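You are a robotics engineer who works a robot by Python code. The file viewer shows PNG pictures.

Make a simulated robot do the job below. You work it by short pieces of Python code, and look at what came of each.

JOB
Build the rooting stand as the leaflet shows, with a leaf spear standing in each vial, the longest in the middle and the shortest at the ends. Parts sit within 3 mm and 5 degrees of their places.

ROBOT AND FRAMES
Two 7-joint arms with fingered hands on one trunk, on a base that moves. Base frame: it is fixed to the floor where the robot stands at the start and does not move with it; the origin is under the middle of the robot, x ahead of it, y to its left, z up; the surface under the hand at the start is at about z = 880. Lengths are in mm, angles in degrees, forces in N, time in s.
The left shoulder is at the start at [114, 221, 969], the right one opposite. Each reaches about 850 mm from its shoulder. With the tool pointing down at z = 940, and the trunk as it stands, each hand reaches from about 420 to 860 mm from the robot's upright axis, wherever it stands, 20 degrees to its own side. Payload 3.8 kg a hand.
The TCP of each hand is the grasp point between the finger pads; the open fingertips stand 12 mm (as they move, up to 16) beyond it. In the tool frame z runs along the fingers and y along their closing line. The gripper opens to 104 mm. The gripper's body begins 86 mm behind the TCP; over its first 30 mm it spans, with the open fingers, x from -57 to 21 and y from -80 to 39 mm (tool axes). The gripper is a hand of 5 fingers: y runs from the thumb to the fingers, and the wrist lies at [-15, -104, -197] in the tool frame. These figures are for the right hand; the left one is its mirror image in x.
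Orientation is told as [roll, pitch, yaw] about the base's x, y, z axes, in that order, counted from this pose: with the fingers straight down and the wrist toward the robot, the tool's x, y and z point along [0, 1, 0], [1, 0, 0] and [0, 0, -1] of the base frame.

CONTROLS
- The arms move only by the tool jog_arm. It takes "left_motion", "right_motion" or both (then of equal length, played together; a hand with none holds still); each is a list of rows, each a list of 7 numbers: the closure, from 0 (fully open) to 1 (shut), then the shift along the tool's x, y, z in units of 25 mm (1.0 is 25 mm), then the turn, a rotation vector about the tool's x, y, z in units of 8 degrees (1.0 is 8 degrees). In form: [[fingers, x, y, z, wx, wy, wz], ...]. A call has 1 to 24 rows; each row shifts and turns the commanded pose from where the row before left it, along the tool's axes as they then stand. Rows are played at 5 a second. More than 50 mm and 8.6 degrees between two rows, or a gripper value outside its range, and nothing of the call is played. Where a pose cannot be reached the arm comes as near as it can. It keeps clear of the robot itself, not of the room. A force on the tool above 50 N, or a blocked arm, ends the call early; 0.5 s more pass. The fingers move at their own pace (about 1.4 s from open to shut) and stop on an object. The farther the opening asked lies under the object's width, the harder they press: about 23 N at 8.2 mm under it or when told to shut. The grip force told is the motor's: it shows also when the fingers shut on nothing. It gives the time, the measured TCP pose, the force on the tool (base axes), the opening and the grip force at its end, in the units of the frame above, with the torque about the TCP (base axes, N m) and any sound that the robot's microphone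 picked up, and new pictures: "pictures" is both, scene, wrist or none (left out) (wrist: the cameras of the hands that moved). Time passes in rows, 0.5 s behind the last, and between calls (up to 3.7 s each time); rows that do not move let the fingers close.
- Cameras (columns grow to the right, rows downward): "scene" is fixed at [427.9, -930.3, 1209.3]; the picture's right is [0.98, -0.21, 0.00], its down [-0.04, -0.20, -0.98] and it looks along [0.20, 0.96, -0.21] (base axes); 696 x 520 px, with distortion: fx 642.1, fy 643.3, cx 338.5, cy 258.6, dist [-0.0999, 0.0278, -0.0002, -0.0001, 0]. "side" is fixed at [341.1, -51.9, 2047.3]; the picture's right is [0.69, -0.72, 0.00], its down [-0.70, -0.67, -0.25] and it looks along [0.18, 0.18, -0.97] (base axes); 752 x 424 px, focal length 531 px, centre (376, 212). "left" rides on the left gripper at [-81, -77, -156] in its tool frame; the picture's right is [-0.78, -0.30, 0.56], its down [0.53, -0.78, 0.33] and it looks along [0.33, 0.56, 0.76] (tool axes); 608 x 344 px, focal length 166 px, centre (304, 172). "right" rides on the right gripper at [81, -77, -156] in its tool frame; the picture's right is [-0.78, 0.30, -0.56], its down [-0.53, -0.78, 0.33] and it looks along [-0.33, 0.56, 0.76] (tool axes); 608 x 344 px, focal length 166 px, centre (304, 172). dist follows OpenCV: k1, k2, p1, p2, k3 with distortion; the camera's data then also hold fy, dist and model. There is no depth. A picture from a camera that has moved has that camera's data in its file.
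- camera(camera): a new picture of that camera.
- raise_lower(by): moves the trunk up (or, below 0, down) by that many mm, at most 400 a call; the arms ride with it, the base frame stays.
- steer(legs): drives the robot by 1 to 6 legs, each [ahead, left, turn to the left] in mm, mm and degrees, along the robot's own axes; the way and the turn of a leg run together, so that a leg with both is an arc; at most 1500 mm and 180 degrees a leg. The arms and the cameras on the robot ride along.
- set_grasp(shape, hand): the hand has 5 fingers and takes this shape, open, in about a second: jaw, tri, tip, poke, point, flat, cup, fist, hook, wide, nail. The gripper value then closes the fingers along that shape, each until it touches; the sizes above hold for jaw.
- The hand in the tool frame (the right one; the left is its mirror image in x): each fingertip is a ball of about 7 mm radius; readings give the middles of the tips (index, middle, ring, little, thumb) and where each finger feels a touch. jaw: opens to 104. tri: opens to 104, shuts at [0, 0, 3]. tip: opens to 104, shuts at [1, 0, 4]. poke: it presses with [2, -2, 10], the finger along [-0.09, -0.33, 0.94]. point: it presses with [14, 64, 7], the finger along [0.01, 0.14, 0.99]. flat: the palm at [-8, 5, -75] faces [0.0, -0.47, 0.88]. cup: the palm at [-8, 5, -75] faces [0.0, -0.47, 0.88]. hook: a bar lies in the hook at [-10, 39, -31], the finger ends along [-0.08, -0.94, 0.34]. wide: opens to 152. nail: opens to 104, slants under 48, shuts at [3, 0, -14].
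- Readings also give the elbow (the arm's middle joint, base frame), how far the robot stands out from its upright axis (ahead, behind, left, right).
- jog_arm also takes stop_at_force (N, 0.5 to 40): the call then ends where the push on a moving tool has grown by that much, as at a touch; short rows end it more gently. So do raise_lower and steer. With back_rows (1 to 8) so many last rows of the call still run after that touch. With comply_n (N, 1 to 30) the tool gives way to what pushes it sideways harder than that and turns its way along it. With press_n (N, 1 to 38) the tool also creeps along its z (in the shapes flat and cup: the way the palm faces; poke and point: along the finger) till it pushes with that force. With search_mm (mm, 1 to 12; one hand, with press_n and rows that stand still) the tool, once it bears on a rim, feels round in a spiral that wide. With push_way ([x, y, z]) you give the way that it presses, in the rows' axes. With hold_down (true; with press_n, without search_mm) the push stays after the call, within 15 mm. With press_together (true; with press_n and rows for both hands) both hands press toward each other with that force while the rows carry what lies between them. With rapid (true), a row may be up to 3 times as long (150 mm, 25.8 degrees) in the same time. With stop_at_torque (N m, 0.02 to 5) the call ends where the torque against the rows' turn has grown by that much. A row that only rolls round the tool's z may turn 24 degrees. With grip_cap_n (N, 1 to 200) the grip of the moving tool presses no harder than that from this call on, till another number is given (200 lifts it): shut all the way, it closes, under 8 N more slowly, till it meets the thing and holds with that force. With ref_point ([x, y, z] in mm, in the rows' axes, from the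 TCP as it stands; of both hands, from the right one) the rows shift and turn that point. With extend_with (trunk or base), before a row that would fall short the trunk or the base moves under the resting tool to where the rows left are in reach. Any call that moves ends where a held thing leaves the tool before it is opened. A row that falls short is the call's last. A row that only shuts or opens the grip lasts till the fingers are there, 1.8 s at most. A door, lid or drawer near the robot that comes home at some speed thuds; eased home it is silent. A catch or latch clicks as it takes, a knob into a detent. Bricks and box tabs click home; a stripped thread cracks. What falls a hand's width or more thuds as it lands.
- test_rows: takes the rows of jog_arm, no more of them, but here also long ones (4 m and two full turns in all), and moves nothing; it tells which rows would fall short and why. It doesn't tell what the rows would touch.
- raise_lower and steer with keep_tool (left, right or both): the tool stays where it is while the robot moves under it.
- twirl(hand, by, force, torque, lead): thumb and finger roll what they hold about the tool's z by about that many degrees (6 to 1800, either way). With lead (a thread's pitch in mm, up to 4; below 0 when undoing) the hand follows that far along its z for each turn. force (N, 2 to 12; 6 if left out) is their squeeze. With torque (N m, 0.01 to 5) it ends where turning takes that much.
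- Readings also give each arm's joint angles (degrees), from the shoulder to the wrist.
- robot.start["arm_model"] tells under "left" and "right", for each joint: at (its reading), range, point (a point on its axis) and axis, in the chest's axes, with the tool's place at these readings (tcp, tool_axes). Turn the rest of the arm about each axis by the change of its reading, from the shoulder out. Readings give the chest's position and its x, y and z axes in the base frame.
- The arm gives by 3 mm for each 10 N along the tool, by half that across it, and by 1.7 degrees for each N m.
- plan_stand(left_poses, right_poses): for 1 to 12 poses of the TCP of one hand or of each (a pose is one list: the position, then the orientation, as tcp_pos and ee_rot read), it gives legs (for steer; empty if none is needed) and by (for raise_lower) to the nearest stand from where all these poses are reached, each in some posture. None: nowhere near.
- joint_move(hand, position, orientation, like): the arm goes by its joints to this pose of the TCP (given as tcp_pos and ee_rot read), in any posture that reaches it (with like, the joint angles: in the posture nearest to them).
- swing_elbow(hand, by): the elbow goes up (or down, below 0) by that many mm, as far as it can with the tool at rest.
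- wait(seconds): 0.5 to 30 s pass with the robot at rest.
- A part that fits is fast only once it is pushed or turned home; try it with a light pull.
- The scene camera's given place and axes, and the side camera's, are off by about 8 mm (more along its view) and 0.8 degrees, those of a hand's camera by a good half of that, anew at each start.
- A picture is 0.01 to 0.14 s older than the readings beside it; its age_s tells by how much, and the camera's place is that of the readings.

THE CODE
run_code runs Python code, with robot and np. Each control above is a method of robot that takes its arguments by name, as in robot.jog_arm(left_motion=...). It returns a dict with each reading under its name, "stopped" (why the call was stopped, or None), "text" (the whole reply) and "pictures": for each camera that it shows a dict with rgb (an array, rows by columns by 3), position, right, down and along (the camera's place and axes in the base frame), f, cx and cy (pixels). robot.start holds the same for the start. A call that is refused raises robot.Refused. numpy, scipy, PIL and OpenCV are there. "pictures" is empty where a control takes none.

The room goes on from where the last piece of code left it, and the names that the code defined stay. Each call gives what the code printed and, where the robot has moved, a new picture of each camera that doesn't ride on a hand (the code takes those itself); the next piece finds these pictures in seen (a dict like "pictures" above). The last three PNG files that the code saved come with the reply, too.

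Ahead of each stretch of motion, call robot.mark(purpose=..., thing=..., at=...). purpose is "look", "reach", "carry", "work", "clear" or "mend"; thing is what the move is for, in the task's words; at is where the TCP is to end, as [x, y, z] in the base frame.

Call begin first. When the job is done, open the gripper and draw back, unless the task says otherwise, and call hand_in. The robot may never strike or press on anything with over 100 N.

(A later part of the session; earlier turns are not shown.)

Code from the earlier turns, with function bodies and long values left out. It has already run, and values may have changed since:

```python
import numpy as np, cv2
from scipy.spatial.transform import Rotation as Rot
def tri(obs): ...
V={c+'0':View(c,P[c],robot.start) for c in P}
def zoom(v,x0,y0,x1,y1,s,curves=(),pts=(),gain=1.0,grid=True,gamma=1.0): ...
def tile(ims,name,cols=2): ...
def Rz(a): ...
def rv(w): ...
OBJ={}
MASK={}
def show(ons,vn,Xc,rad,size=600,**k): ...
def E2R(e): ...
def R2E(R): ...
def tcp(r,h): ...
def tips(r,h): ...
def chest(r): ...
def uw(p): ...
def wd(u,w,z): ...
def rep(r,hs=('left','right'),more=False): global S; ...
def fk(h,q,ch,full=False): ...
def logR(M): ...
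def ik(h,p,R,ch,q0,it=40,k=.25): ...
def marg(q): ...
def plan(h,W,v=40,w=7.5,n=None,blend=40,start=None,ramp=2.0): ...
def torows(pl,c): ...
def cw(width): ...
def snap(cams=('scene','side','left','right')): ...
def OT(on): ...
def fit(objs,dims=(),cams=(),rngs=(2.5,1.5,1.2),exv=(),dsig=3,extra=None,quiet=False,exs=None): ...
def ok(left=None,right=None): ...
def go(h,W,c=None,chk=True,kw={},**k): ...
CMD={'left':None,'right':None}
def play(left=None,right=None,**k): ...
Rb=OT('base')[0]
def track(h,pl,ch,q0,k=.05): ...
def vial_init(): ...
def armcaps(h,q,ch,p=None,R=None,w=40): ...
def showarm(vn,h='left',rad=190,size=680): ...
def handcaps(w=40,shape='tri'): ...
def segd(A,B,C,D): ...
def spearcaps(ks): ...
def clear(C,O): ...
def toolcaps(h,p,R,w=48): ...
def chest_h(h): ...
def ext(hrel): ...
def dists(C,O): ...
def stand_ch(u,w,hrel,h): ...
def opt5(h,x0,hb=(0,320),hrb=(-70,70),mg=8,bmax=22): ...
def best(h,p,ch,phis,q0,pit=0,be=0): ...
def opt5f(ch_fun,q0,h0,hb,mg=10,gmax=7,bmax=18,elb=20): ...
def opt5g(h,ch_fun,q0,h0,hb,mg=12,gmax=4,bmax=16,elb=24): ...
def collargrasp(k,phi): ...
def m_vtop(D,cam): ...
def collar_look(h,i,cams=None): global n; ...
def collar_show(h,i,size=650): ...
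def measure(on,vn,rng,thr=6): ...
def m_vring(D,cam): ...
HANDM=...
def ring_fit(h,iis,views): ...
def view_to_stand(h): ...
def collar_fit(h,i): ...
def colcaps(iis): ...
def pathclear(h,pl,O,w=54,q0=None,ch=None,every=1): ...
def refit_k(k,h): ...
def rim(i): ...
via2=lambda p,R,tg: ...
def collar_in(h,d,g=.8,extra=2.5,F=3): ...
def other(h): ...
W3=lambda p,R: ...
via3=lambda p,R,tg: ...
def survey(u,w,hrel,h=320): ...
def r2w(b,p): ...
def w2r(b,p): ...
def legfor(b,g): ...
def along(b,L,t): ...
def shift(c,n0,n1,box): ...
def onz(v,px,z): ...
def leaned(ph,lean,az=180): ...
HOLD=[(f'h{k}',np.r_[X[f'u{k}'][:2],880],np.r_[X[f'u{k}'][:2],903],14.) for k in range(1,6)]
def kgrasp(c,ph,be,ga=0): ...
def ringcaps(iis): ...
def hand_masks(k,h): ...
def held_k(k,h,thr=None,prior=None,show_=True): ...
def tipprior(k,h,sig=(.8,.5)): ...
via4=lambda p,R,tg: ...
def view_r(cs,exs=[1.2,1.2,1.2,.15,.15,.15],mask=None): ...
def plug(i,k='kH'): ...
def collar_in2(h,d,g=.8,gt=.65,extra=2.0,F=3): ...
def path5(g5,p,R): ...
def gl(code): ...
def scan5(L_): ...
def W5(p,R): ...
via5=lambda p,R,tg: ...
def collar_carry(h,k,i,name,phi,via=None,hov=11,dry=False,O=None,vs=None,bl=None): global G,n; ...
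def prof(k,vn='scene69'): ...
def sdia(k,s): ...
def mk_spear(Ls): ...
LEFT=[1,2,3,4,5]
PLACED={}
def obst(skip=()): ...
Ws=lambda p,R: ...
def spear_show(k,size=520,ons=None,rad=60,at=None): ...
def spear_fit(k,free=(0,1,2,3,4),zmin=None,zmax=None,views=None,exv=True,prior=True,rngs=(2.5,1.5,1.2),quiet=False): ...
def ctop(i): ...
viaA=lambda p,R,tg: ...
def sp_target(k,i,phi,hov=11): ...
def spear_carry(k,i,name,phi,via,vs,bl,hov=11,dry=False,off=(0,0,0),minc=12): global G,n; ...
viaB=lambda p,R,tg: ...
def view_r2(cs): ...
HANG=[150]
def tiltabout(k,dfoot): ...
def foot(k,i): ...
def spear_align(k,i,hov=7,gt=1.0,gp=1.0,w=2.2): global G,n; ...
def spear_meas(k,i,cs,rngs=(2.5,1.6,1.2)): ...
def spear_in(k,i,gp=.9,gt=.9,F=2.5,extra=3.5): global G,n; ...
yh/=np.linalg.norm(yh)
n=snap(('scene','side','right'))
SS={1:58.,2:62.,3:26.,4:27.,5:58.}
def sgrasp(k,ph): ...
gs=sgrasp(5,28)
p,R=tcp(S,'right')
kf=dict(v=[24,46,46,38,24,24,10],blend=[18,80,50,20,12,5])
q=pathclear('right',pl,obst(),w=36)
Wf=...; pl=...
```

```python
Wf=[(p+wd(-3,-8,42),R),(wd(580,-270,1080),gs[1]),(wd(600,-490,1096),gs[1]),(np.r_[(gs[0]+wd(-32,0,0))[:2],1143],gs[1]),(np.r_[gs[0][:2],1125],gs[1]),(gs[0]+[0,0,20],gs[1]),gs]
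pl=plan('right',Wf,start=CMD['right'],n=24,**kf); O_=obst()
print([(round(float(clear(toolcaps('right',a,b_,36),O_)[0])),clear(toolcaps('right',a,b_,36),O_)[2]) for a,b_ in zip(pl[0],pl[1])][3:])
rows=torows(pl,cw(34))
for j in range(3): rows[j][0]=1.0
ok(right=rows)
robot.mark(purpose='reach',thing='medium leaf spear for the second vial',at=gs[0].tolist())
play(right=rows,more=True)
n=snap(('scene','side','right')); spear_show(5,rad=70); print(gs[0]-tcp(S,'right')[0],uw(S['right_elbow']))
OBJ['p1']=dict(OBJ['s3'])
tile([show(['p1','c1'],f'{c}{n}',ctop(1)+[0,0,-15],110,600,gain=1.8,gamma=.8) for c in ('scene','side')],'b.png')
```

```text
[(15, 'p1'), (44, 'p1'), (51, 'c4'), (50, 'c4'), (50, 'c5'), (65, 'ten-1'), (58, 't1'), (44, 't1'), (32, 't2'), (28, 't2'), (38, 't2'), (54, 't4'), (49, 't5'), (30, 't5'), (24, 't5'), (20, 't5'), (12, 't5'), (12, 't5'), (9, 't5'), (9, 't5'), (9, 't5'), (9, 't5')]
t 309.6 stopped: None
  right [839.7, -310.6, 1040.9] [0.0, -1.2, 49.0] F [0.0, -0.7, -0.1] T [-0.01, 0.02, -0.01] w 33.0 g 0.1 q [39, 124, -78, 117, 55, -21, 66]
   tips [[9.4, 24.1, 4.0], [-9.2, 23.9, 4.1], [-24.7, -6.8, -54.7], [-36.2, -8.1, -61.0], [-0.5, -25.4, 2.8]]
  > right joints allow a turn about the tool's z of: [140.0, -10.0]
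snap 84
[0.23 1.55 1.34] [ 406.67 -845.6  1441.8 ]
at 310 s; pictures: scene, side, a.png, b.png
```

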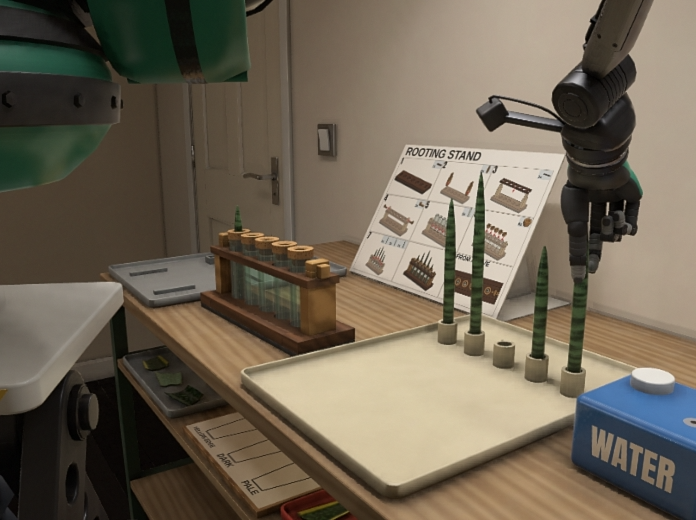

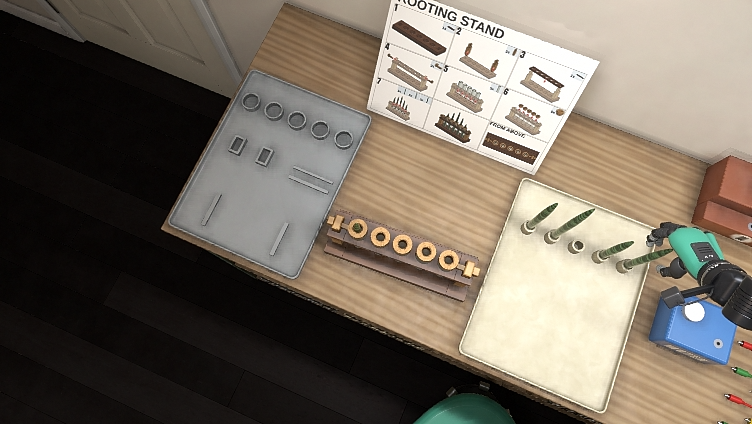

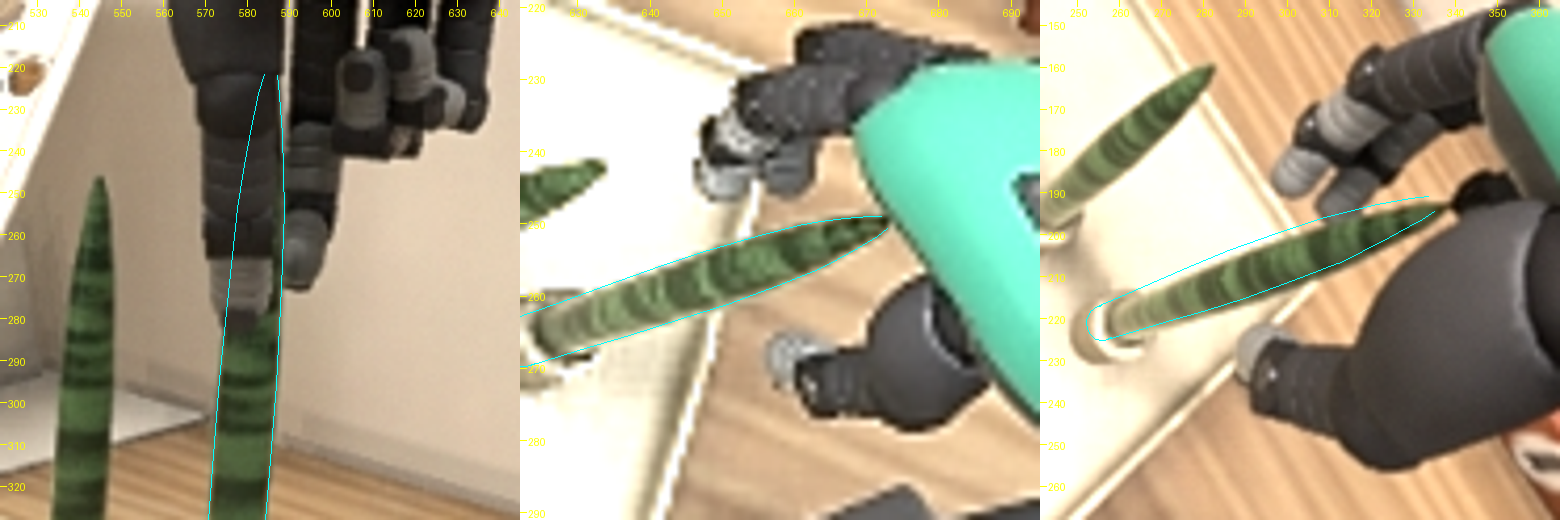

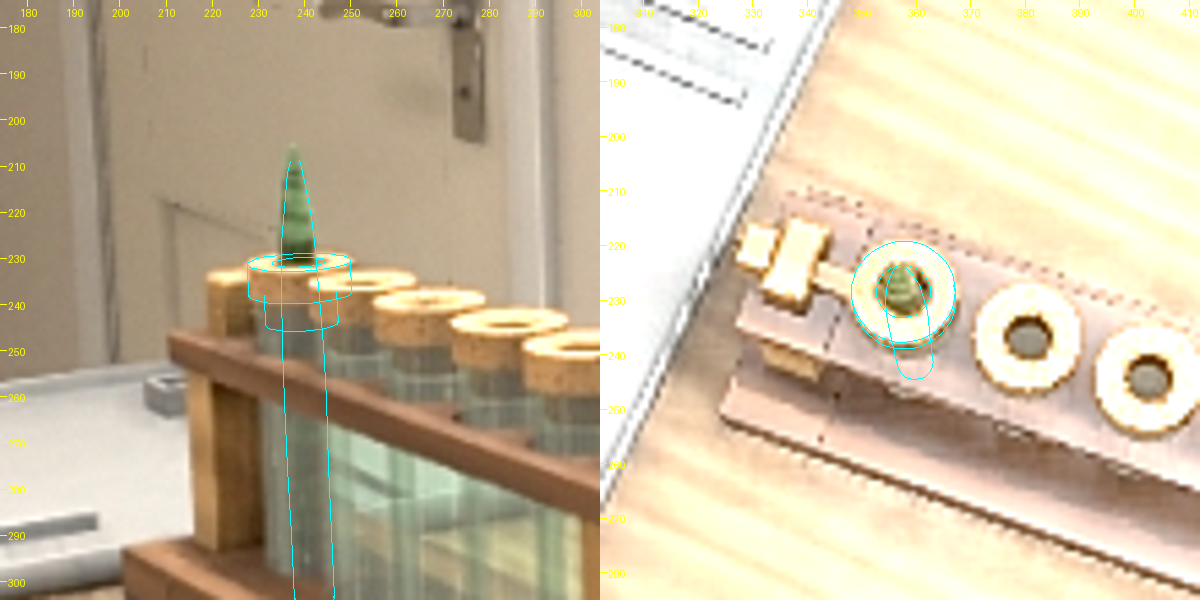

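```python
play(right=[[cw(5),0,0,0,0,0,0]],more=True,grip_cap_n=8)
n=snap(('scene','side','right'))
spear_fit(5,zmin=918); spear_show(5,rad=100,at=tcp(S,'right')[0]-[0,0,40])
```

```text
t 311.0 stopped: None
  right [839.6, -310.7, 1041.0] [0.0, -1.2, 49.0] F [0.1, 0.4, -0.6] T [-0.02, 0.0, -0.02] w 7.4 g 5.5 q [39, 124, -78, 117, 55, -21, 66]
   tips [[8.4, 6.9, 4.1], [-8.3, 8.8, 2.8], [-24.7, -7.0, -58.2], [-36.3, -8.5, -63.4], [0.9, -8.2, 2.5]]
  > left_mean force: [-0.06, 0.02, 0.25]
  > right_mean force: [0.04, 0.04, -0.02]
  > right_touch: [[3.2, 4.6, 2.4], [-4.3, 5.8, 3.4], -, -, [-0.1, -1.2, 1.6]]
  > right joints allow a turn about the tool's z of: [140.0, -10.0]
snap 85
s5 [ 842.19 -308.91 1096.94    0.3     0.97    0.  ] sd [0.71 0.76 1.47 0.34 0.32]
right85 [-0.65 -1.56  0.24  0.04 -0.01  0.01]
s5/scene85:34,0.09 s5/side85:28,0.46 s5/right85:29,0.27
tip [ 842.19 -308.91 1096.94] foot [ 838.66 -307.8   887.48] axis [ 0.97 -0.3 ] tips rel [[-3.3, 8.7, -60.0], [10.5, -0.9, -58.4], [-7.6, -7.7, -58.7]]
at 311 s; pictures: scene, side, a.png
```

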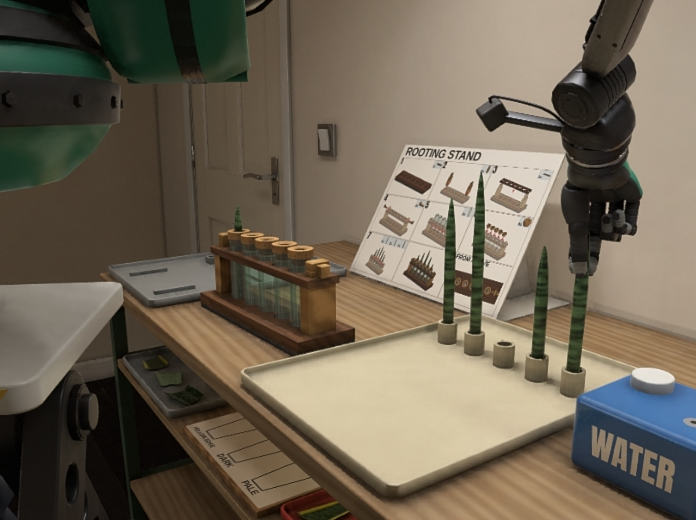

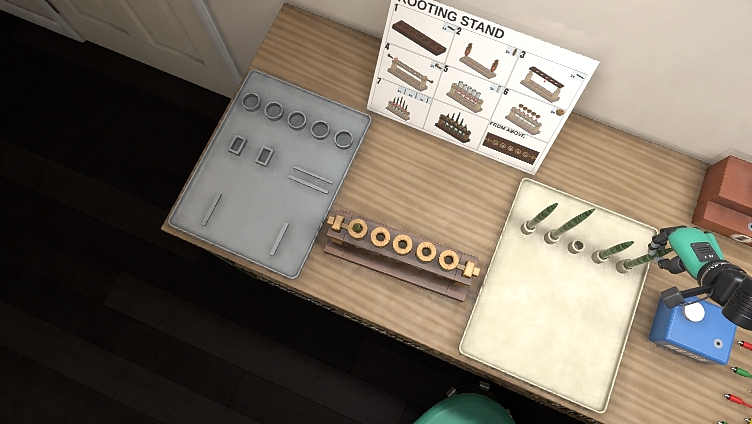

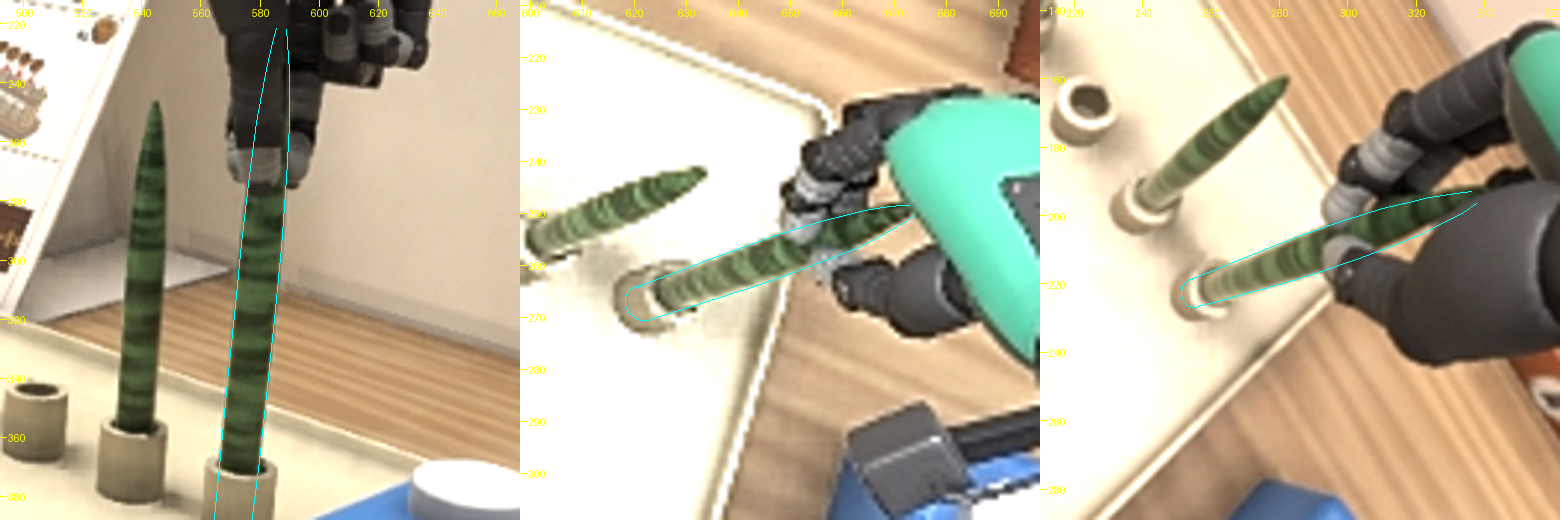

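```python
OBJ['s5']['pose'][3:5]*=.5
viaC=lambda p,R,tg:[(p+[0,0,48],R),(p+wd(-62,22,56),R),(wd(597,-400,1098),tg[1]),(wd(585,-270,1118),tg[1]),(np.r_[tg[0][:2]+wd(42,-38,0)[:2],tg[0][2]+18],tg[1])]
kC=dict(vs=[19,30,44,44,42,25,8],bl=[12,45,60,60,30,7])
if spear_carry(5,2,'medium leaf spear for the second vial',28,viaC,hov=9,**kC):
    HANG[0]=160; view_r2([2,3,4]); spear_show(5,ons=['s5','c2'],rad=110,at=ctop(2)+[0,0,75]); print(uw(S['right_elbow']))
```

```text
target [ 497.78   95.81 1181.93] [-0.46 -1.4  49.01]
t 313.4 stopped: stopped in row 10 (right hand): the held thing left the tool; the commanded pose is now the measured one
  right [732.4, -232.2, 1097.8] [0.0, -1.2, 49.0] F [-0.7, 0.4, -0.3] T [-0.01, -0.01, 0.0] w 7.1 g 0.1 q [37, 119, -56, 130, 56, -46, 77]
   tips [[7.8, 10.6, 4.4], [-9.1, 8.9, 3.8], [-25.3, -6.6, -56.5], [-38.2, -8.0, -61.6], [0.5, -10.1, 2.3]]
  > right joints allow a turn about the tool's z of: [70.0, -20.0]
  > stopped in row 10 (right hand): the held thing left the tool; the commanded pose is now the measured one
snap 86
right86 [-0.26 -0.34  0.68 -0.01  0.05  0.03]
top_/right86:11,0.07 b_/right86:13,0.57 c3_/right86:9,0.17 c4_/right86:24,0.42
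Traceback (most recent call last):
  File "code151", line 8, in spear_show
    tile([show(ons or [f's{k}'],f'{c}{n}',c_,rad,size,gain=1.3) for c in ['scene','side','right']],'a.png',cols=3)
          ~~~~^^^^^^^^^^^^^^^^^^^^^^^^^^^^^^^^^^^^^^^^^^^^^^^^^
  File "code6", line 131, in show
    return around(V[vn],Xc,rad,size,curves=[w for on in ons for w in wires(on,vn)],**k)
  File "code5", line 21, in around
    return zoom(v,u[0]-h,u[1]-h,u[0]+h,u[1]+h,size/(2*h),**k)
  File "code5", line 7, in zoom
    im=Image.fromarray(a).resize((int((x1-x0)*s),int((y1-y0)*s)),Image.BICUBIC); d=ImageDraw.Draw(im)
ValueError: height and width must be > 0
at 313 s; pictures: scene, side
```

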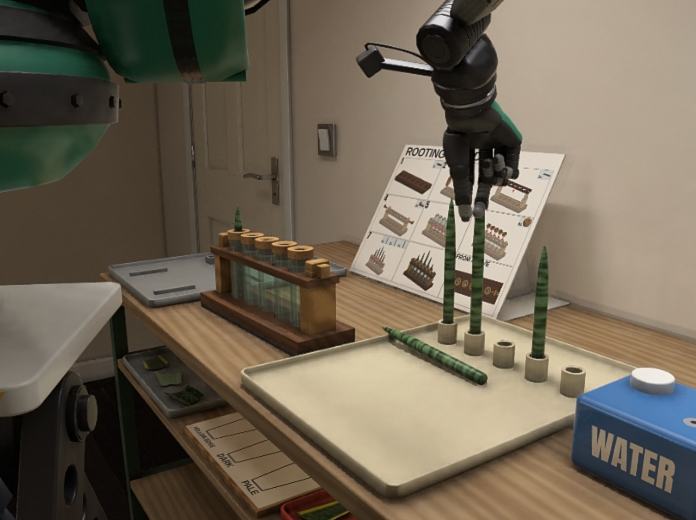

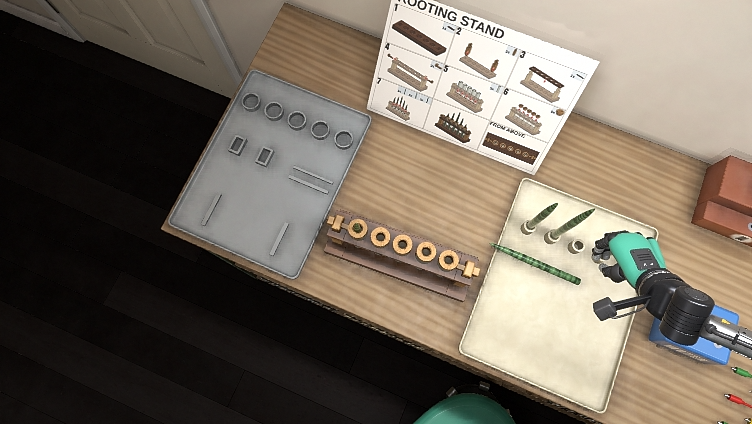

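```python
n=snap(('scene','side','right')); CMD['right']=None
print(S['text'][-330:])
tipf=tri([(V[f'scene{n}'],(383,327.5)),(V[f'side{n}'],(489.5,243.5))]); ftf=tri([(V[f'scene{n}'],(484,379)),(V[f'side{n}'],(579.5,281.5))]); print(tipf,ftf,np.linalg.norm(tipf-ftf))
z_=(tipf-ftf)/np.linalg.norm(tipf-ftf); y_=np.cross(z_,[0,0,1.]); y_/=np.linalg.norm(y_); RL=np.c_[np.cross(y_,z_),y_,z_]
for nm,c,box in [('t1t2','scene',(435,230,490,355)),('t4','scene',(525,240,555,385)),('stand','scene',(200,200,355,350))]: print(nm,shift(c,85,n,box))
tile([zoom(V[f'scene{n}'],360,300,510,400,6,gain=1.3),zoom(V[f'side{n}'],460,215,610,315,6),zoom(V[f'right{n}'],150,50,330,230,4)],'a.png')
```

```text
snap 87
-398.0, 58.0]
robot x, y, heading: [218.4, -519.5, 83.6]
stands out: [434.0, 363.0, 581.0, 556.0]
chest position: [212.1, -547.0, 1329.4]
chest axes: [[0.1097, 0.9939, -0.008], [-0.994, 0.1097, -0.0004], [0.0005, 0.008, 1.0]]
stopped in row 10 (right hand): the held thing left the tool; the commanded pose is now the measured one
[673.76 -66.38 901.95] [ 748.02 -260.27  893.99] 207.77956178980682
t1t2 (array([0.  , 0.02], dtype=float32), 0.99)
t4 (array([-0.08, -0.07], dtype=float32), 0.97)
stand (array([-0.02, -0.03], dtype=float32), 1.0)
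at 313 s; pictures: a.png
```

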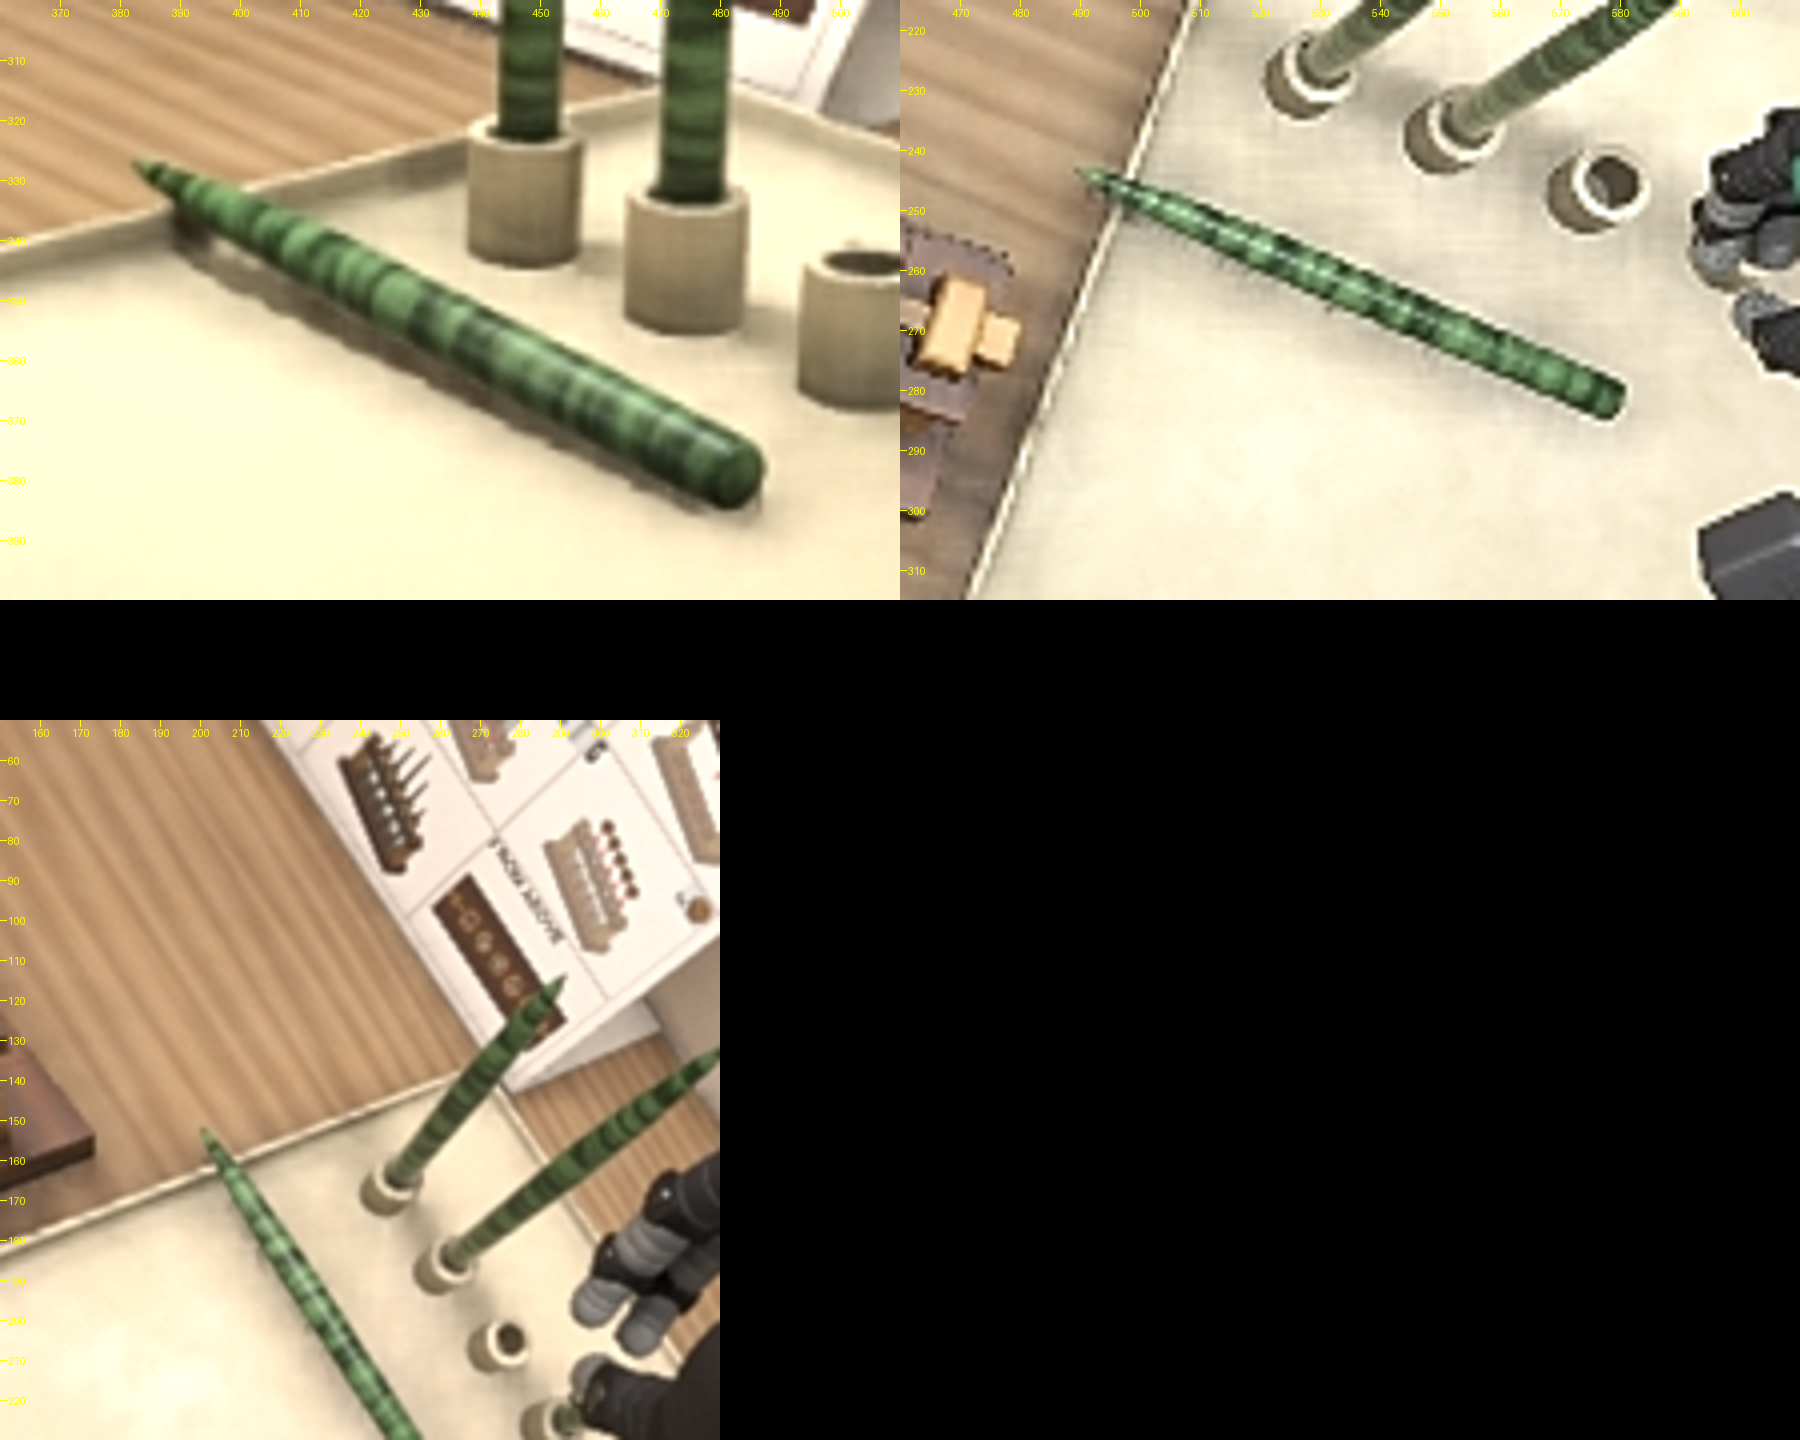

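```python
o=OBJ['s5']; o['pose']=np.r_[tipf,-87.8,0,21.]; o['views']=[f'{c}{n}' for c in ('scene','side','right')]; o['free']=[0,1,2,3,5]; o['keep']=lambda P,vn:(P[:,2]<-6)&(P[:,2]>-208)
for c in ('scene','side'): MASK[('s5',f'{c}{n}')]=[]
MASK[('s5',f'right{n}')]=HANDM['right']
fit(['s5'],exv=[f'right{n}'],exs=[1,1,1,.1,.1,.1],rngs=(2,1.3,1.2)); RL,tL=OT('s5'); aL=RL[:,2]; print(uw(tL),uw(tL-aL*209.5))
rimp=onz(V[f'side{n}'],(497.3,246),898); print('rim',uw(rimp),'s',(tL-rimp)@aL)
if 5 in LEFT: LEFT.remove(5)
def lying_grasp(s,be,ga=0,dz=0):
    az=np.degrees(np.arctan2(aL[1],aL[0]))-90; R=E2R([0,0,az])@rv([ga,0,0])@rv([0,-be,0])
    return (tL-aL*s+[0,0,dz]-R@[0,-.5,3.3],R)
def railcaps():
    c_=np.r_[OBJ['top']['pose'][:2],981]; return [('rail',c_+Rb@[x,-147,0],c_+Rb@[x,147,0],7.) for x in (-22,-11,0,11,22)]+[('base',np.r_[c_[:2],897]+Rb@[x,-151,0],np.r_[c_[:2],897]+Rb@[x,151,0],9.) for x in (-41,41)]
OS=obst()+railcaps()+HOLD
ch=chest(S); q0=np.array(S['right_joint angles'])
for be,ga in [(0,0),(8,0),(15,0),(10,8),(10,-8),(15,-8),(15,-12),(20,-12)]:
    p,R=lying_grasp(41,be,ga); q,e=ik('right',p,R,ch,q0,it=80,k=.05)
    C_=armcaps('right',q,ch,p,R,w=26); D_=dists(C_,OS); i=np.argsort(D_.min(1))[:4]
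    print(be,ga,np.round(q),round(e,1),round(marg(q)),[(C_[j][0],OS[D_[j].argmin()][0],round(D_[j].min())) for j in i],'cam',np.round(uw([c for c in C_ if c[0]=='cam'][0][1])))
```

```text
s5 [672.43 -62.63 902.29 -87.81   0.    20.5 ] sd [0.61 1.48 0.42 0.19 0.16]
right87 [ 0.65 -0.33  0.49  0.02  0.05  0.01]
s5/scene87:65,0.18 s5/side87:66,0.17 s5/right87:66,0.09
[ 605.32 -299.45  902.29] [ 603.5  -508.79  894.3 ]
rim [ 607.31 -321.2   898.  ] s 21.875979460651223
0 0 [ 34.  60. -55.  93.  25. -79. 100.] 0.0 36 [('fing', 't1', 21), ('fing', 't1', 22), ('tip', 'h1', 26), ('cam', 'c5', 29)] cam [ 524. -256. 1067.]
8 0 [ 36.  54. -55.  88.  25. -87.  93.] 0.0 28 [('cam', 'c5', 13), ('brk', 'c5', 24), ('fing', 't1', 24), ('fing', 't1', 25)] cam [ 524. -233. 1054.]
15 0 [ 39.  49. -55.  82.  23. -92.  87.] 0.0 23 [('cam', 'c5', 0), ('brk', 'c5', 10), ('thumb', 'rail', 22), ('wrist', 'ten-1', 23)] cam [ 525. -216. 1040.]
10 8 [ 39.  53. -53.  82.  33. -86.  85.] 0.0 29 [('palm', 't1', 20), ('curl', 't1', 20), ('fing', 't1', 21), ('fing', 't1', 22)] cam [ 546. -228. 1060.]
10 -8 [ 36.  52. -57.  88.  15. -91.  96.] 0.0 24 [('cam', 'c5', -3), ('brk', 'c5', 7), ('thumb', 'rail', 20), ('wrist', 'ten-1', 24)] cam [ 504. -228. 1037.]
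15 -8 [ 38.  48. -57.  84.  14. -95.  92.] 0.0 20 [('cam', 'c5', -13), ('brk', 'c5', -3), ('wrist', 'ten-1', 13), ('thumb', 'rail', 13)] cam [ 506. -215. 1027.]
15 -12 [ 37.  47. -58.  84.  10. -96.  94.] 0.0 19 [('cam', 'c5', -18), ('brk', 'c5', -9), ('wrist', 'ten-1', 8), ('thumb', 'rail', 10)] cam [ 497. -215. 1020.]
20 -12 [ 39.  44. -59.  80.   9. -99.  90.] 0.0 16 [('brk', 'c5', -17), ('cam', 'c4', -17), ('wrist', 'ten-1', -3), ('palm', 'ten-1', 1)] cam [ 500. -204. 1009.]
at 313 s; pictures: none, as the robot has not moved
```

```python
OBJ['s5']['pose'][:3]=tL-aL*1.8; RL,tL=OT('s5')
def place_pose(g,ztip,i,psi):
    at=g[1].T@aL; pt=g[1].T@(tL-g[0])           # axis and tip in the tool
    R1=Rot.from_rotvec(np.cross(aL,[0,0,1.])/np.linalg.norm(np.cross(aL,[0,0,1.]))*np.arccos(aL[2])).as_matrix()@g[1]
    R1=Rz(21+psi-np.degrees(np.arctan2(R1[1,2],R1[0,2])))@R1
    return (np.r_[ctop(i)[:2],ztip]-R1@pt,R1)
gL=lying_grasp(42,13,8,.6)
for i in (2,4):
    OS2=[o_ for o_ in obst()+railcaps() if o_[0]!=f'c{i}']
    if i==4: OS2+=[('p3',np.r_[ctop(3)[:2],1015],np.r_[ctop(3)[:2],1135],7.)]
    for psi in (20,35,50,65,80):
        out=[]
        for z in (1101,1240):
            p,R=place_pose(gL,z,i,psi); bq=None
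            for qs in (q0,np.array([50,30,-50,80,20,-80,40.]),np.array([50,10,-20,80,-20,-80,20.]),np.array([70,40,-80,80,60,-80,0.])):
                q,e=ik('right',p,R,ch,qs,it=70,k=.2)
                if bq is None or (e<1 and (bq[1]>1 or marg(q)>marg(bq[0]))): bq=(q,e)
            q,e=bq; c_=clear(armcaps('right',q,ch,p,R,w=24),OS2); out.append(f"{np.round(q).astype(int).tolist()} e{e:.0f} m{marg(q):.0f} {c_[0]:.0f}{c_[1:]} elb{np.round(uw(fk('right',q,ch,True)[2][3])).astype(int).tolist()}")
        print(i,psi,out[0],'|',out[1])
```

```text
2 20 [54, -21, 2, 25, -90, -93, 172] e39 m0 17('tip', 'p1') elb[234, -395, 1190] | [60, -17, -15, 38, -75, -105, 165] e0 m6 122('curl', 'p1') elb[251, -385, 1214]
2 35 [80, 4, -121, 49, 35, -101, -154] e0 m14 13('curl', 'c3') elb[341, -396, 1260] | [45, -9, -22, 68, -69, -96, 150] e0 m14 127('curl', 'p1') elb[267, -432, 1143]
2 50 [26, -7, -18, 71, -73, -72, 158] e0 m14 6('curl', 'c3') elb[247, -498, 1082] | [37, 1, -26, 86, -57, -88, 142] e0 m24 130('tip', 'p1') elb[299, -476, 1110]
2 65 [19, 2, -19, 84, -60, -59, 149] e0 m23 2('curl', 'c3') elb[271, -546, 1061] | [32, 12, -27, 98, -41, -78, 136] e0 m35 131('tip', 'p1') elb[338, -521, 1097]
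2 80 [14, 9, -16, 92, -45, -44, 138] e0 m32 2('curl', 'c3') elb[295, -584, 1055] | [28, 23, -25, 105, -24, -66, 131] e0 m39 129('tip', 'p1') elb[376, -564, 1100]
4 20 [29, -13, -12, 64, -84, -98, 167] e0 m5 15('tip', 'p3') elb[228, -475, 1096] | [36, -13, -14, 80, -85, -103, 146] e0 m10 54('tip', 'p3') elb[238, -454, 1115]
4 35 [18, -7, -16, 83, -78, -85, 158] e0 m14 12('curl', 'c5') elb[230, -532, 1062] | [27, -6, -18, 96, -75, -93, 138] e0 m17 56('tip', 'p3') elb[250, -498, 1082]
4 50 [9, 0, -16, 96, -70, -72, 151] e0 m21 4('curl', 'c5') elb[240, -585, 1045] | [22, 7, -22, 110, -56, -89, 134] e0 m26 58('tip', 'p3') elb[300, -549, 1068]
4 65 [2, 8, -14, 105, -56, -58, 144] e0 m28 2('curl', 'c5') elb[266, -635, 1040] | [18, 24, -22, 119, -36, -82, 135] e0 m25 60('tip', 'p3') elb[363, -605, 1079]
4 80 [-2, 14, -8, 110, -39, -42, 133] e0 m34 2('curl', 'c5') elb[285, -671, 1044] | [14, 38, -19, 124, -17, -69, 136] e0 m20 63('tip', 'p3') elb[409, -660, 1108]
at 313 s; pictures: none, as the robot has not moved
```

```python
gL=lying_grasp(42,13,8,.6); p,R=tcp(S,'right'); print(gL[0],R2E(gL[1]))
WL=[(gL[0]+wd(-12,-35,110),gL[1]),(gL[0]+wd(0,-4,24),gL[1])]; kL=dict(v=[32,18],blend=[40])
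pl=plan('right',WL,**kL); q=pathclear('right',pl,OS,w=28)
q,e=ik('right',*gL,ch,q,it=14,k=.05)
def raised(g,th,yaw,pos):
    ax=np.cross(aL,[0,0,1.]); ax/=np.linalg.norm(ax); th0=np.degrees(np.arcsin(aL[2]))
    return (pos,Rz(yaw)@Rot.from_rotvec(ax*np.radians(th-th0)).as_matrix()@g[1])
pP,RP=place_pose(gL,1101+138,2,48); R90=raised(gL,90,0,None)[1]; YW=np.degrees(logR(RP@R90.T))[2]; print('yaw',YW,R2E(RP),uw(pP))
def W_up(g): return [raised(g,8,0,g[0]+wd(0,-2,32)),raised(g,45,YW*.35,g[0]+wd(-8,-8,150)),raised(g,90,YW*.85,g[0]+wd(-18,25,235))]
kU=dict(v=[14,30,30],blend=[15,50],w=7)
pl=plan('right',W_up(gL),start=gL,**kU); at=gL[1].T@aL; pt=gL[1].T@(tL-gL[0])
for p_,R_ in zip(pl[0],pl[1]):
    q,e=ik('right',p_,R_,ch,q,it=14,k=.05); tp=p_+R_@pt; ft=tp-R_@at*209.5
    print(np.round(uw(p_)),round(e,1),np.round(q),clear(armcaps('right',q,ch,p_,R_,w=10),OS),'foot',np.round(uw(ft)),'elb',np.round(uw(fk('right',q,ch,True)[2][3])))
pl=plan('right',[(pP+wd(60,-150,14),RP),(pP+[0,0,12],RP),pP,RP][:2]+[(pP,RP),(pP-[0,0,138],RP)],start=(pl[0][-1],pl[1][-1]),v=40,blend=30)
for p_,R_ in zip(pl[0],pl[1]):
    q,e=ik('right',p_,R_,ch,q,it=14,k=.05)
    print(np.round(uw(p_)),round(e,1),np.round(q),clear(armcaps('right',q,ch,p_,R_,w=10),OS),'elb',np.round(uw(fk('right',q,ch,True)[2][3])))
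```

```text
[ 688.38 -102.6   904.33] [-13.    8.   20.5]
([732, -232, 1098], np.float64(0.0), 14, 41.6, 'fing', 't2')
([730, -227, 1093], np.float64(0.0), 15, 38.3, 'fing', 't2')
([723, -211, 1079], np.float64(0.0), 18, 30.9, 'fing', 't2')
([713, -191, 1060], np.float64(0.0), 23, 20.7, 'fing', 't2')
([704, -170, 1042], np.float64(0.0), 27, 24.3, 'fing', 't2')
([696, -152, 1023], np.float64(0.0), 17, 21.4, 'fing', 't1')
([692, -140, 1007], np.float64(0.0), 15, 20.1, 'fing', 't1')
([690, -132, 992], np.float64(0.0), 16, 17.8, 'fing', 't1')
([690, -125, 976], np.float64(0.0), 18, 16.3, 'fing', 't1')
([690, -119, 960], np.float64(0.0), 20, 15.7, 'fing', 't1')
([690, -113, 944], np.float64(0.0), 21, 16.1, 'fing', 't1')
([690, -108, 932], np.float64(0.0), 23, 17.2, 'fing', 't1')
([690, -106, 928], np.float64(0.0), 23, 17.6, 'fing', 't1')
yaw -49.57711349303196 [ 74.83   0.3  -21.08] [ 499.5   -90.97 1197.88]
[ 606. -342.  904.] 0.0 [ 39.  52. -53.  81.  32. -89.  83.] (np.float64(18.7), 'cam', 'c5') foot [ 603. -511.  894.] elb [ 471. -628. 1185.]
[ 606. -343.  908.] 0.0 [ 39.  52. -52.  82.  32. -89.  83.] (np.float64(20.1), 'palm', 't1') foot [ 603. -511.  896.] elb [ 473. -631. 1187.]
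[ 606. -343.  918.] 0.0 [ 38.  55. -51.  85.  33. -88.  84.] (np.float64(19.4), 'palm', 't1') foot [ 603. -511.  901.] elb [ 476. -640. 1193.]
[ 606. -344.  932.] 0.0 [ 38.  57. -50.  88.  35. -88.  85.] (np.float64(19.0), 'palm', 't1') foot [ 603. -511.  908.] elb [ 480. -651. 1200.]
[ 605. -345.  945.] 0.0 [ 36.  60. -49.  92.  36. -86.  88.] (np.float64(20.2), 'fing', 't1') foot [ 600. -510.  912.] elb [ 484. -664. 1207.]
[ 604. -346.  963.] 0.0 [ 33.  65. -46.  98.  37. -84.  95.] (np.float64(19.4), 'fing', 't1') foot [ 592. -506.  912.] elb [ 487. -685. 1220.]
[ 603. -347.  983.] 0.0 [ 30.  70. -43. 104.  38. -81. 102.] (np.float64(20.3), 'fing', 't1') foot [ 584. -500.  915.] elb [ 490. -705. 1236.]
[ 601. -348. 1003.] 0.0 [ 27.  75. -41. 109.  39. -77. 110.] (np.float64(22.7), 'fing', 't1') foot [ 576. -491.  918.] elb [ 491. -724. 1254.]
[ 600. -348. 1022.] 0.0 [ 25.  80. -39. 114.  38. -73. 119.] (np.float64(24.1), 'fing', 't1') foot [ 570. -480.  922.] elb [ 492. -739. 1274.]
[ 599. -347. 1040.] 0.0 [ 22.  84. -38. 118.  37. -69. 128.] (np.float64(28.6), 'fing', 't1') foot [ 564. -466.  926.] elb [ 491. -751. 1294.]
[ 597. -345. 1056.] 0.0 [ 21.  88. -38. 121.  33. -67. 138.] (np.float64(32.7), 'fing', 't1') foot [ 561. -450.  930.] elb [ 490. -758. 1308.]
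[ 596. -343. 1069.] 0.0 [ 20.  89. -39. 124.  27. -68. 147.] (np.float64(37.6), 'fing', 't1') foot [ 561. -433.  932.] elb [ 490. -760. 1313.]
[ 595. -339. 1082.] 0.0 [ 19.  89. -39. 127.  20. -71. 156.] (np.float64(44.8), 'fing', 't1') foot [ 563. -415.  935.] elb [ 489. -760. 1312.]
[ 593. -335. 1094.] 0.0 [ 18.  87. -39. 128.  13. -74. 163.] (np.float64(53.1), 'fing', 't1') foot [ 566. -395.  939.] elb [ 490. -758. 1304.]
[ 592. -331. 1105.] 0.0 [ 16.  84. -38. 129.   6. -79. 168.] (np.float64(59.5), 'fing', 't1') foot [ 570. -375.  944.] elb [ 489. -754. 1289.]
[ 591. -326. 1116.] 0.0 [  8.  78. -31. 129.  -3. -83. 170.] (np.float64(65.4), 'fing', 't1') foot [ 576. -355.  951.] elb [ 485. -751. 1260.]
[ 589. -322. 1128.] 0.0 [  3.  70. -24. 129. -12. -86. 169.] (np.float64(71.9), 'fing', 't1') foot [ 582. -334.  960.] elb [ 471. -749. 1219.]
[ 588. -319. 1136.] 0.0 [  1.  63. -21. 128. -20. -88. 167.] (np.float64(77.1), 'fing', 't1') foot [ 588. -319.  968.] elb [ 456. -744. 1185.]
[ 588. -317. 1139.] 0.0 [ -1.  59. -19. 127. -24. -87. 166.] (np.float64(79.0), 'fing', 't1') foot [ 590. -314.  971.] elb [ 445. -743. 1168.]
[ 588. -317. 1139.] 0.0 [ -2.  56. -17. 127. -25. -86. 164.] (np.float64(79.0), 'fing', 't1') elb [ 438. -744. 1158.]
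[ 585. -311. 1146.] 0.0 [ -0.  53. -17. 127. -26. -87. 160.] (np.float64(85.9), 'fing', 't1') elb [ 432. -734. 1146.]
[ 578. -291. 1164.] 0.0 [  8.  48. -21. 125. -28. -91. 155.] (np.float64(105.1), 'curl', 't1') elb [ 427. -700. 1130.]
[ 568. -265. 1189.] 0.0 [ 18.  41. -25. 122. -31. -97. 149.] (np.float64(133.4), 'curl', 't1') elb [ 420. -653. 1118.]
[ 557. -235. 1208.] 0.0 [  26.   33.  -29.  117.  -35. -100.  145.] (np.float64(154.6), 'curl', 'c5') elb [ 409. -604. 1113.]
[ 543. -200. 1211.] 0.0 [  31.   27.  -31.  110.  -39. -100.  144.] (np.float64(154.1), 'curl', 'c5') elb [ 394. -568. 1111.]
[ 529. -165. 1211.] 0.0 [ 35.  21. -34. 103. -42. -99. 144.] (np.float64(153.2), 'curl', 'c5') elb [ 377. -535. 1114.]
[ 515. -130. 1210.] 0.0 [ 39.  15. -35.  95. -44. -98. 145.] (np.float64(152.7), 'curl', 'c4') elb [ 359. -504. 1121.]
[ 501.  -95. 1208.] 0.0 [ 43.   9. -36.  85. -47. -97. 147.] (np.float64(139.6), 'tip', 'p1') elb [ 340. -475. 1131.]
[ 500.  -91. 1173.] 0.0 [ 41.   8. -37.  82. -49. -94. 151.] (np.float64(105.9), 'tip', 'p1') elb [ 331. -480. 1121.]
[ 500.  -91. 1135.] 0.0 [ 38.   7. -36.  79. -51. -91. 155.] (np.float64(71.5), 'tip', 'p1') elb [ 323. -487. 1111.]
[ 500.  -91. 1098.] 0.0 [ 35.   6. -36.  74. -53. -88. 160.] (np.float64(41.3), 'curl', 'c3') elb [ 313. -492. 1103.]
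[ 500.  -91. 1069.] 0.0 [ 34.   4. -35.  70. -55. -86. 164.] (np.float64(14.5), 'curl', 'c3') elb [ 304. -494. 1098.]
[ 500.  -91. 1060.] 0.0 [ 33.   3. -34.  69. -57. -84. 164.] (np.float64(6.4), 'curl', 'c3') elb [ 298. -495. 1096.]
at 313 s; pictures: none, as the robot has not moved
```

```python
robot.mark(purpose='mend',thing='medium leaf spear that fell on the tray',at=gL[0].tolist())
WL=[(gL[0]+wd(-30,-45,112),gL[1]),(gL[0]+wd(-2,-2,22),gL[1])]
pl=plan('right',WL,**kL); print([round(float(clear(toolcaps('right',a,b_,28),OS)[0])) for a,b_ in zip(pl[0],pl[1])])
go('right',WL,c=cw(26),kw=dict(more=True),**kL)
n=snap(('scene','side','right'))
tile([show(['s5'],f'{c}{n}',gL[0]+[0,0,8],60,520,gain=1.3) for c in ['scene','side','right']]+[zoom(V[f'scene{n}'],230,130,470,370,520/240,gain=1.3)],'a.png')
print(gL[0]+wd(-2,-2,22)-tcp(S,'right')[0], clear(other('right'),OS))
```

```text
[42, 40, 36, 29, 33, 38, 35, 33, 29, 25, 22, 20, 20, 20]
t 316.4 stopped: None
  right [686.8, -104.1, 925.4] [-13.4, 8.1, 20.4] F [0.1, -0.4, -0.5] T [0.02, 0.0, -0.01] w 27.8 g 0.0 q [40, 53, -52, 84, 33, -92, 82]
   tips [[7.9, 20.2, 3.6], [-8.9, 19.7, 4.3], [-25.3, -6.6, -56.5], [-38.2, -8.0, -61.6], [-0.5, -20.9, 2.4]]
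  > right joints allow a turn about the tool's z of: [70.0, -140.0]
snap 88
[ 0.43 -1.09  0.93] (np.float64(0.7), 'tip', 'h1')
at 316 s; pictures: scene, side, a.png
```

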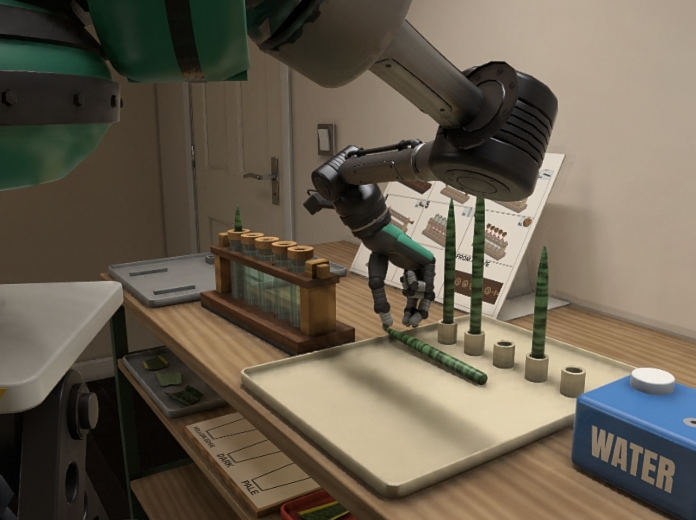

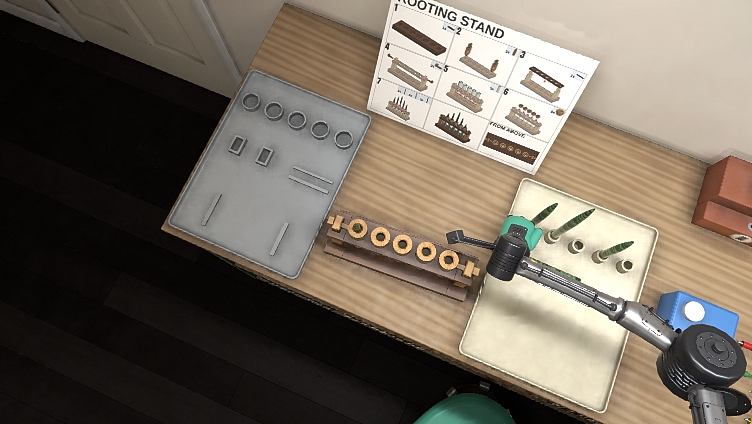

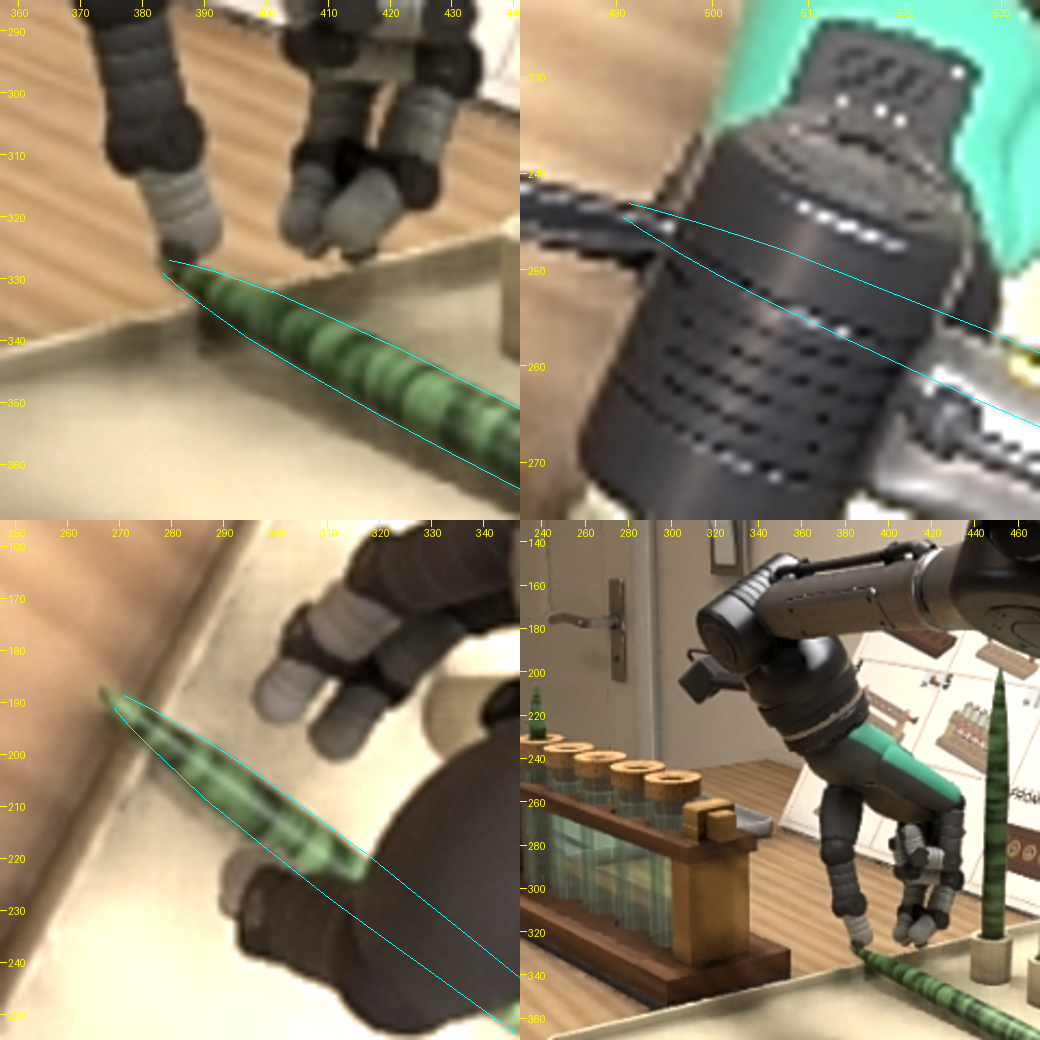

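```python
p,R=tcp(S,'right')
r=go('right',[(gL[0],gL[1])],c=cw(26),v=6,ramp=1.5,kw=dict(stop_at_force=2.5,more=True))
T=tips(S,'right')[[0,1,4]]; print('residual',gL[0]-tcp(S,'right')[0]); print('tips z',T[:,2],'rel axis',((T-tL)@RL).round(1))
if r['stopped'] is None and np.linalg.norm(gL[0]-tcp(S,'right')[0])<2.2:
    play(right=[[1.0,0,0,0,0,0,0]],more=True,grip_cap_n=12)
n=snap(('scene','side','right'))
tile([show(['s5'],f'{c}{n}',gL[0]+[0,0,8],50,600,gain=1.4) for c in ['scene','right']],'a.png')
```

```text
t 317.9 stopped: None
  right [690.2, -102.4, 905.0] [-12.9, 7.9, 20.5] F [-0.1, -1.0, 0.3] T [-0.04, -0.01, 0.0] w 27.8 g 0.1 q [39, 52, -52, 81, 32, -89, 83]
   tips [[7.9, 20.2, 3.6], [-8.9, 19.7, 4.3], [-25.3, -6.6, -56.5], [-38.2, -8.0, -61.6], [-0.5, -20.9, 2.4]]
  > right joints allow a turn about the tool's z of: [60.0, -130.0]
residual [-1.82 -0.2  -0.67]
tips z [897.   900.11 905.67] rel axis [[ 22.    3.9 -35. ]
 [ 21.9   0.2 -51.4]
 [-18.3  -5.1 -42.5]]
t 319.7 stopped: None
  right [690.3, -102.4, 905.0] [-12.9, 7.9, 20.3] F [-0.7, 0.5, 1.8] T [-0.01, 0.0, 0.04] w 2.9 g 12.1 q [39, 52, -52, 82, 32, -89, 83]
   tips [[9.5, 6.1, 3.6], [-8.6, 5.2, 3.9], [-25.3, -7.2, -57.3], [-35.9, -7.5, -63.9], [-0.1, -12.4, 3.3]]
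  > left_mean force: [-0.06, -0.04, -0.05]
  > right_mean force: [-0.09, 0.08, 0.34]
  > right_touch: [[9.1, 0.7, 5.1], [-8.9, 0.0, 5.2], -, -, [0.1, -6.1, 4.3]]
  > right joints allow a turn about the tool's z of: [60.0, -130.0]
snap 89
at 320 s; pictures: scene, side, a.png
```

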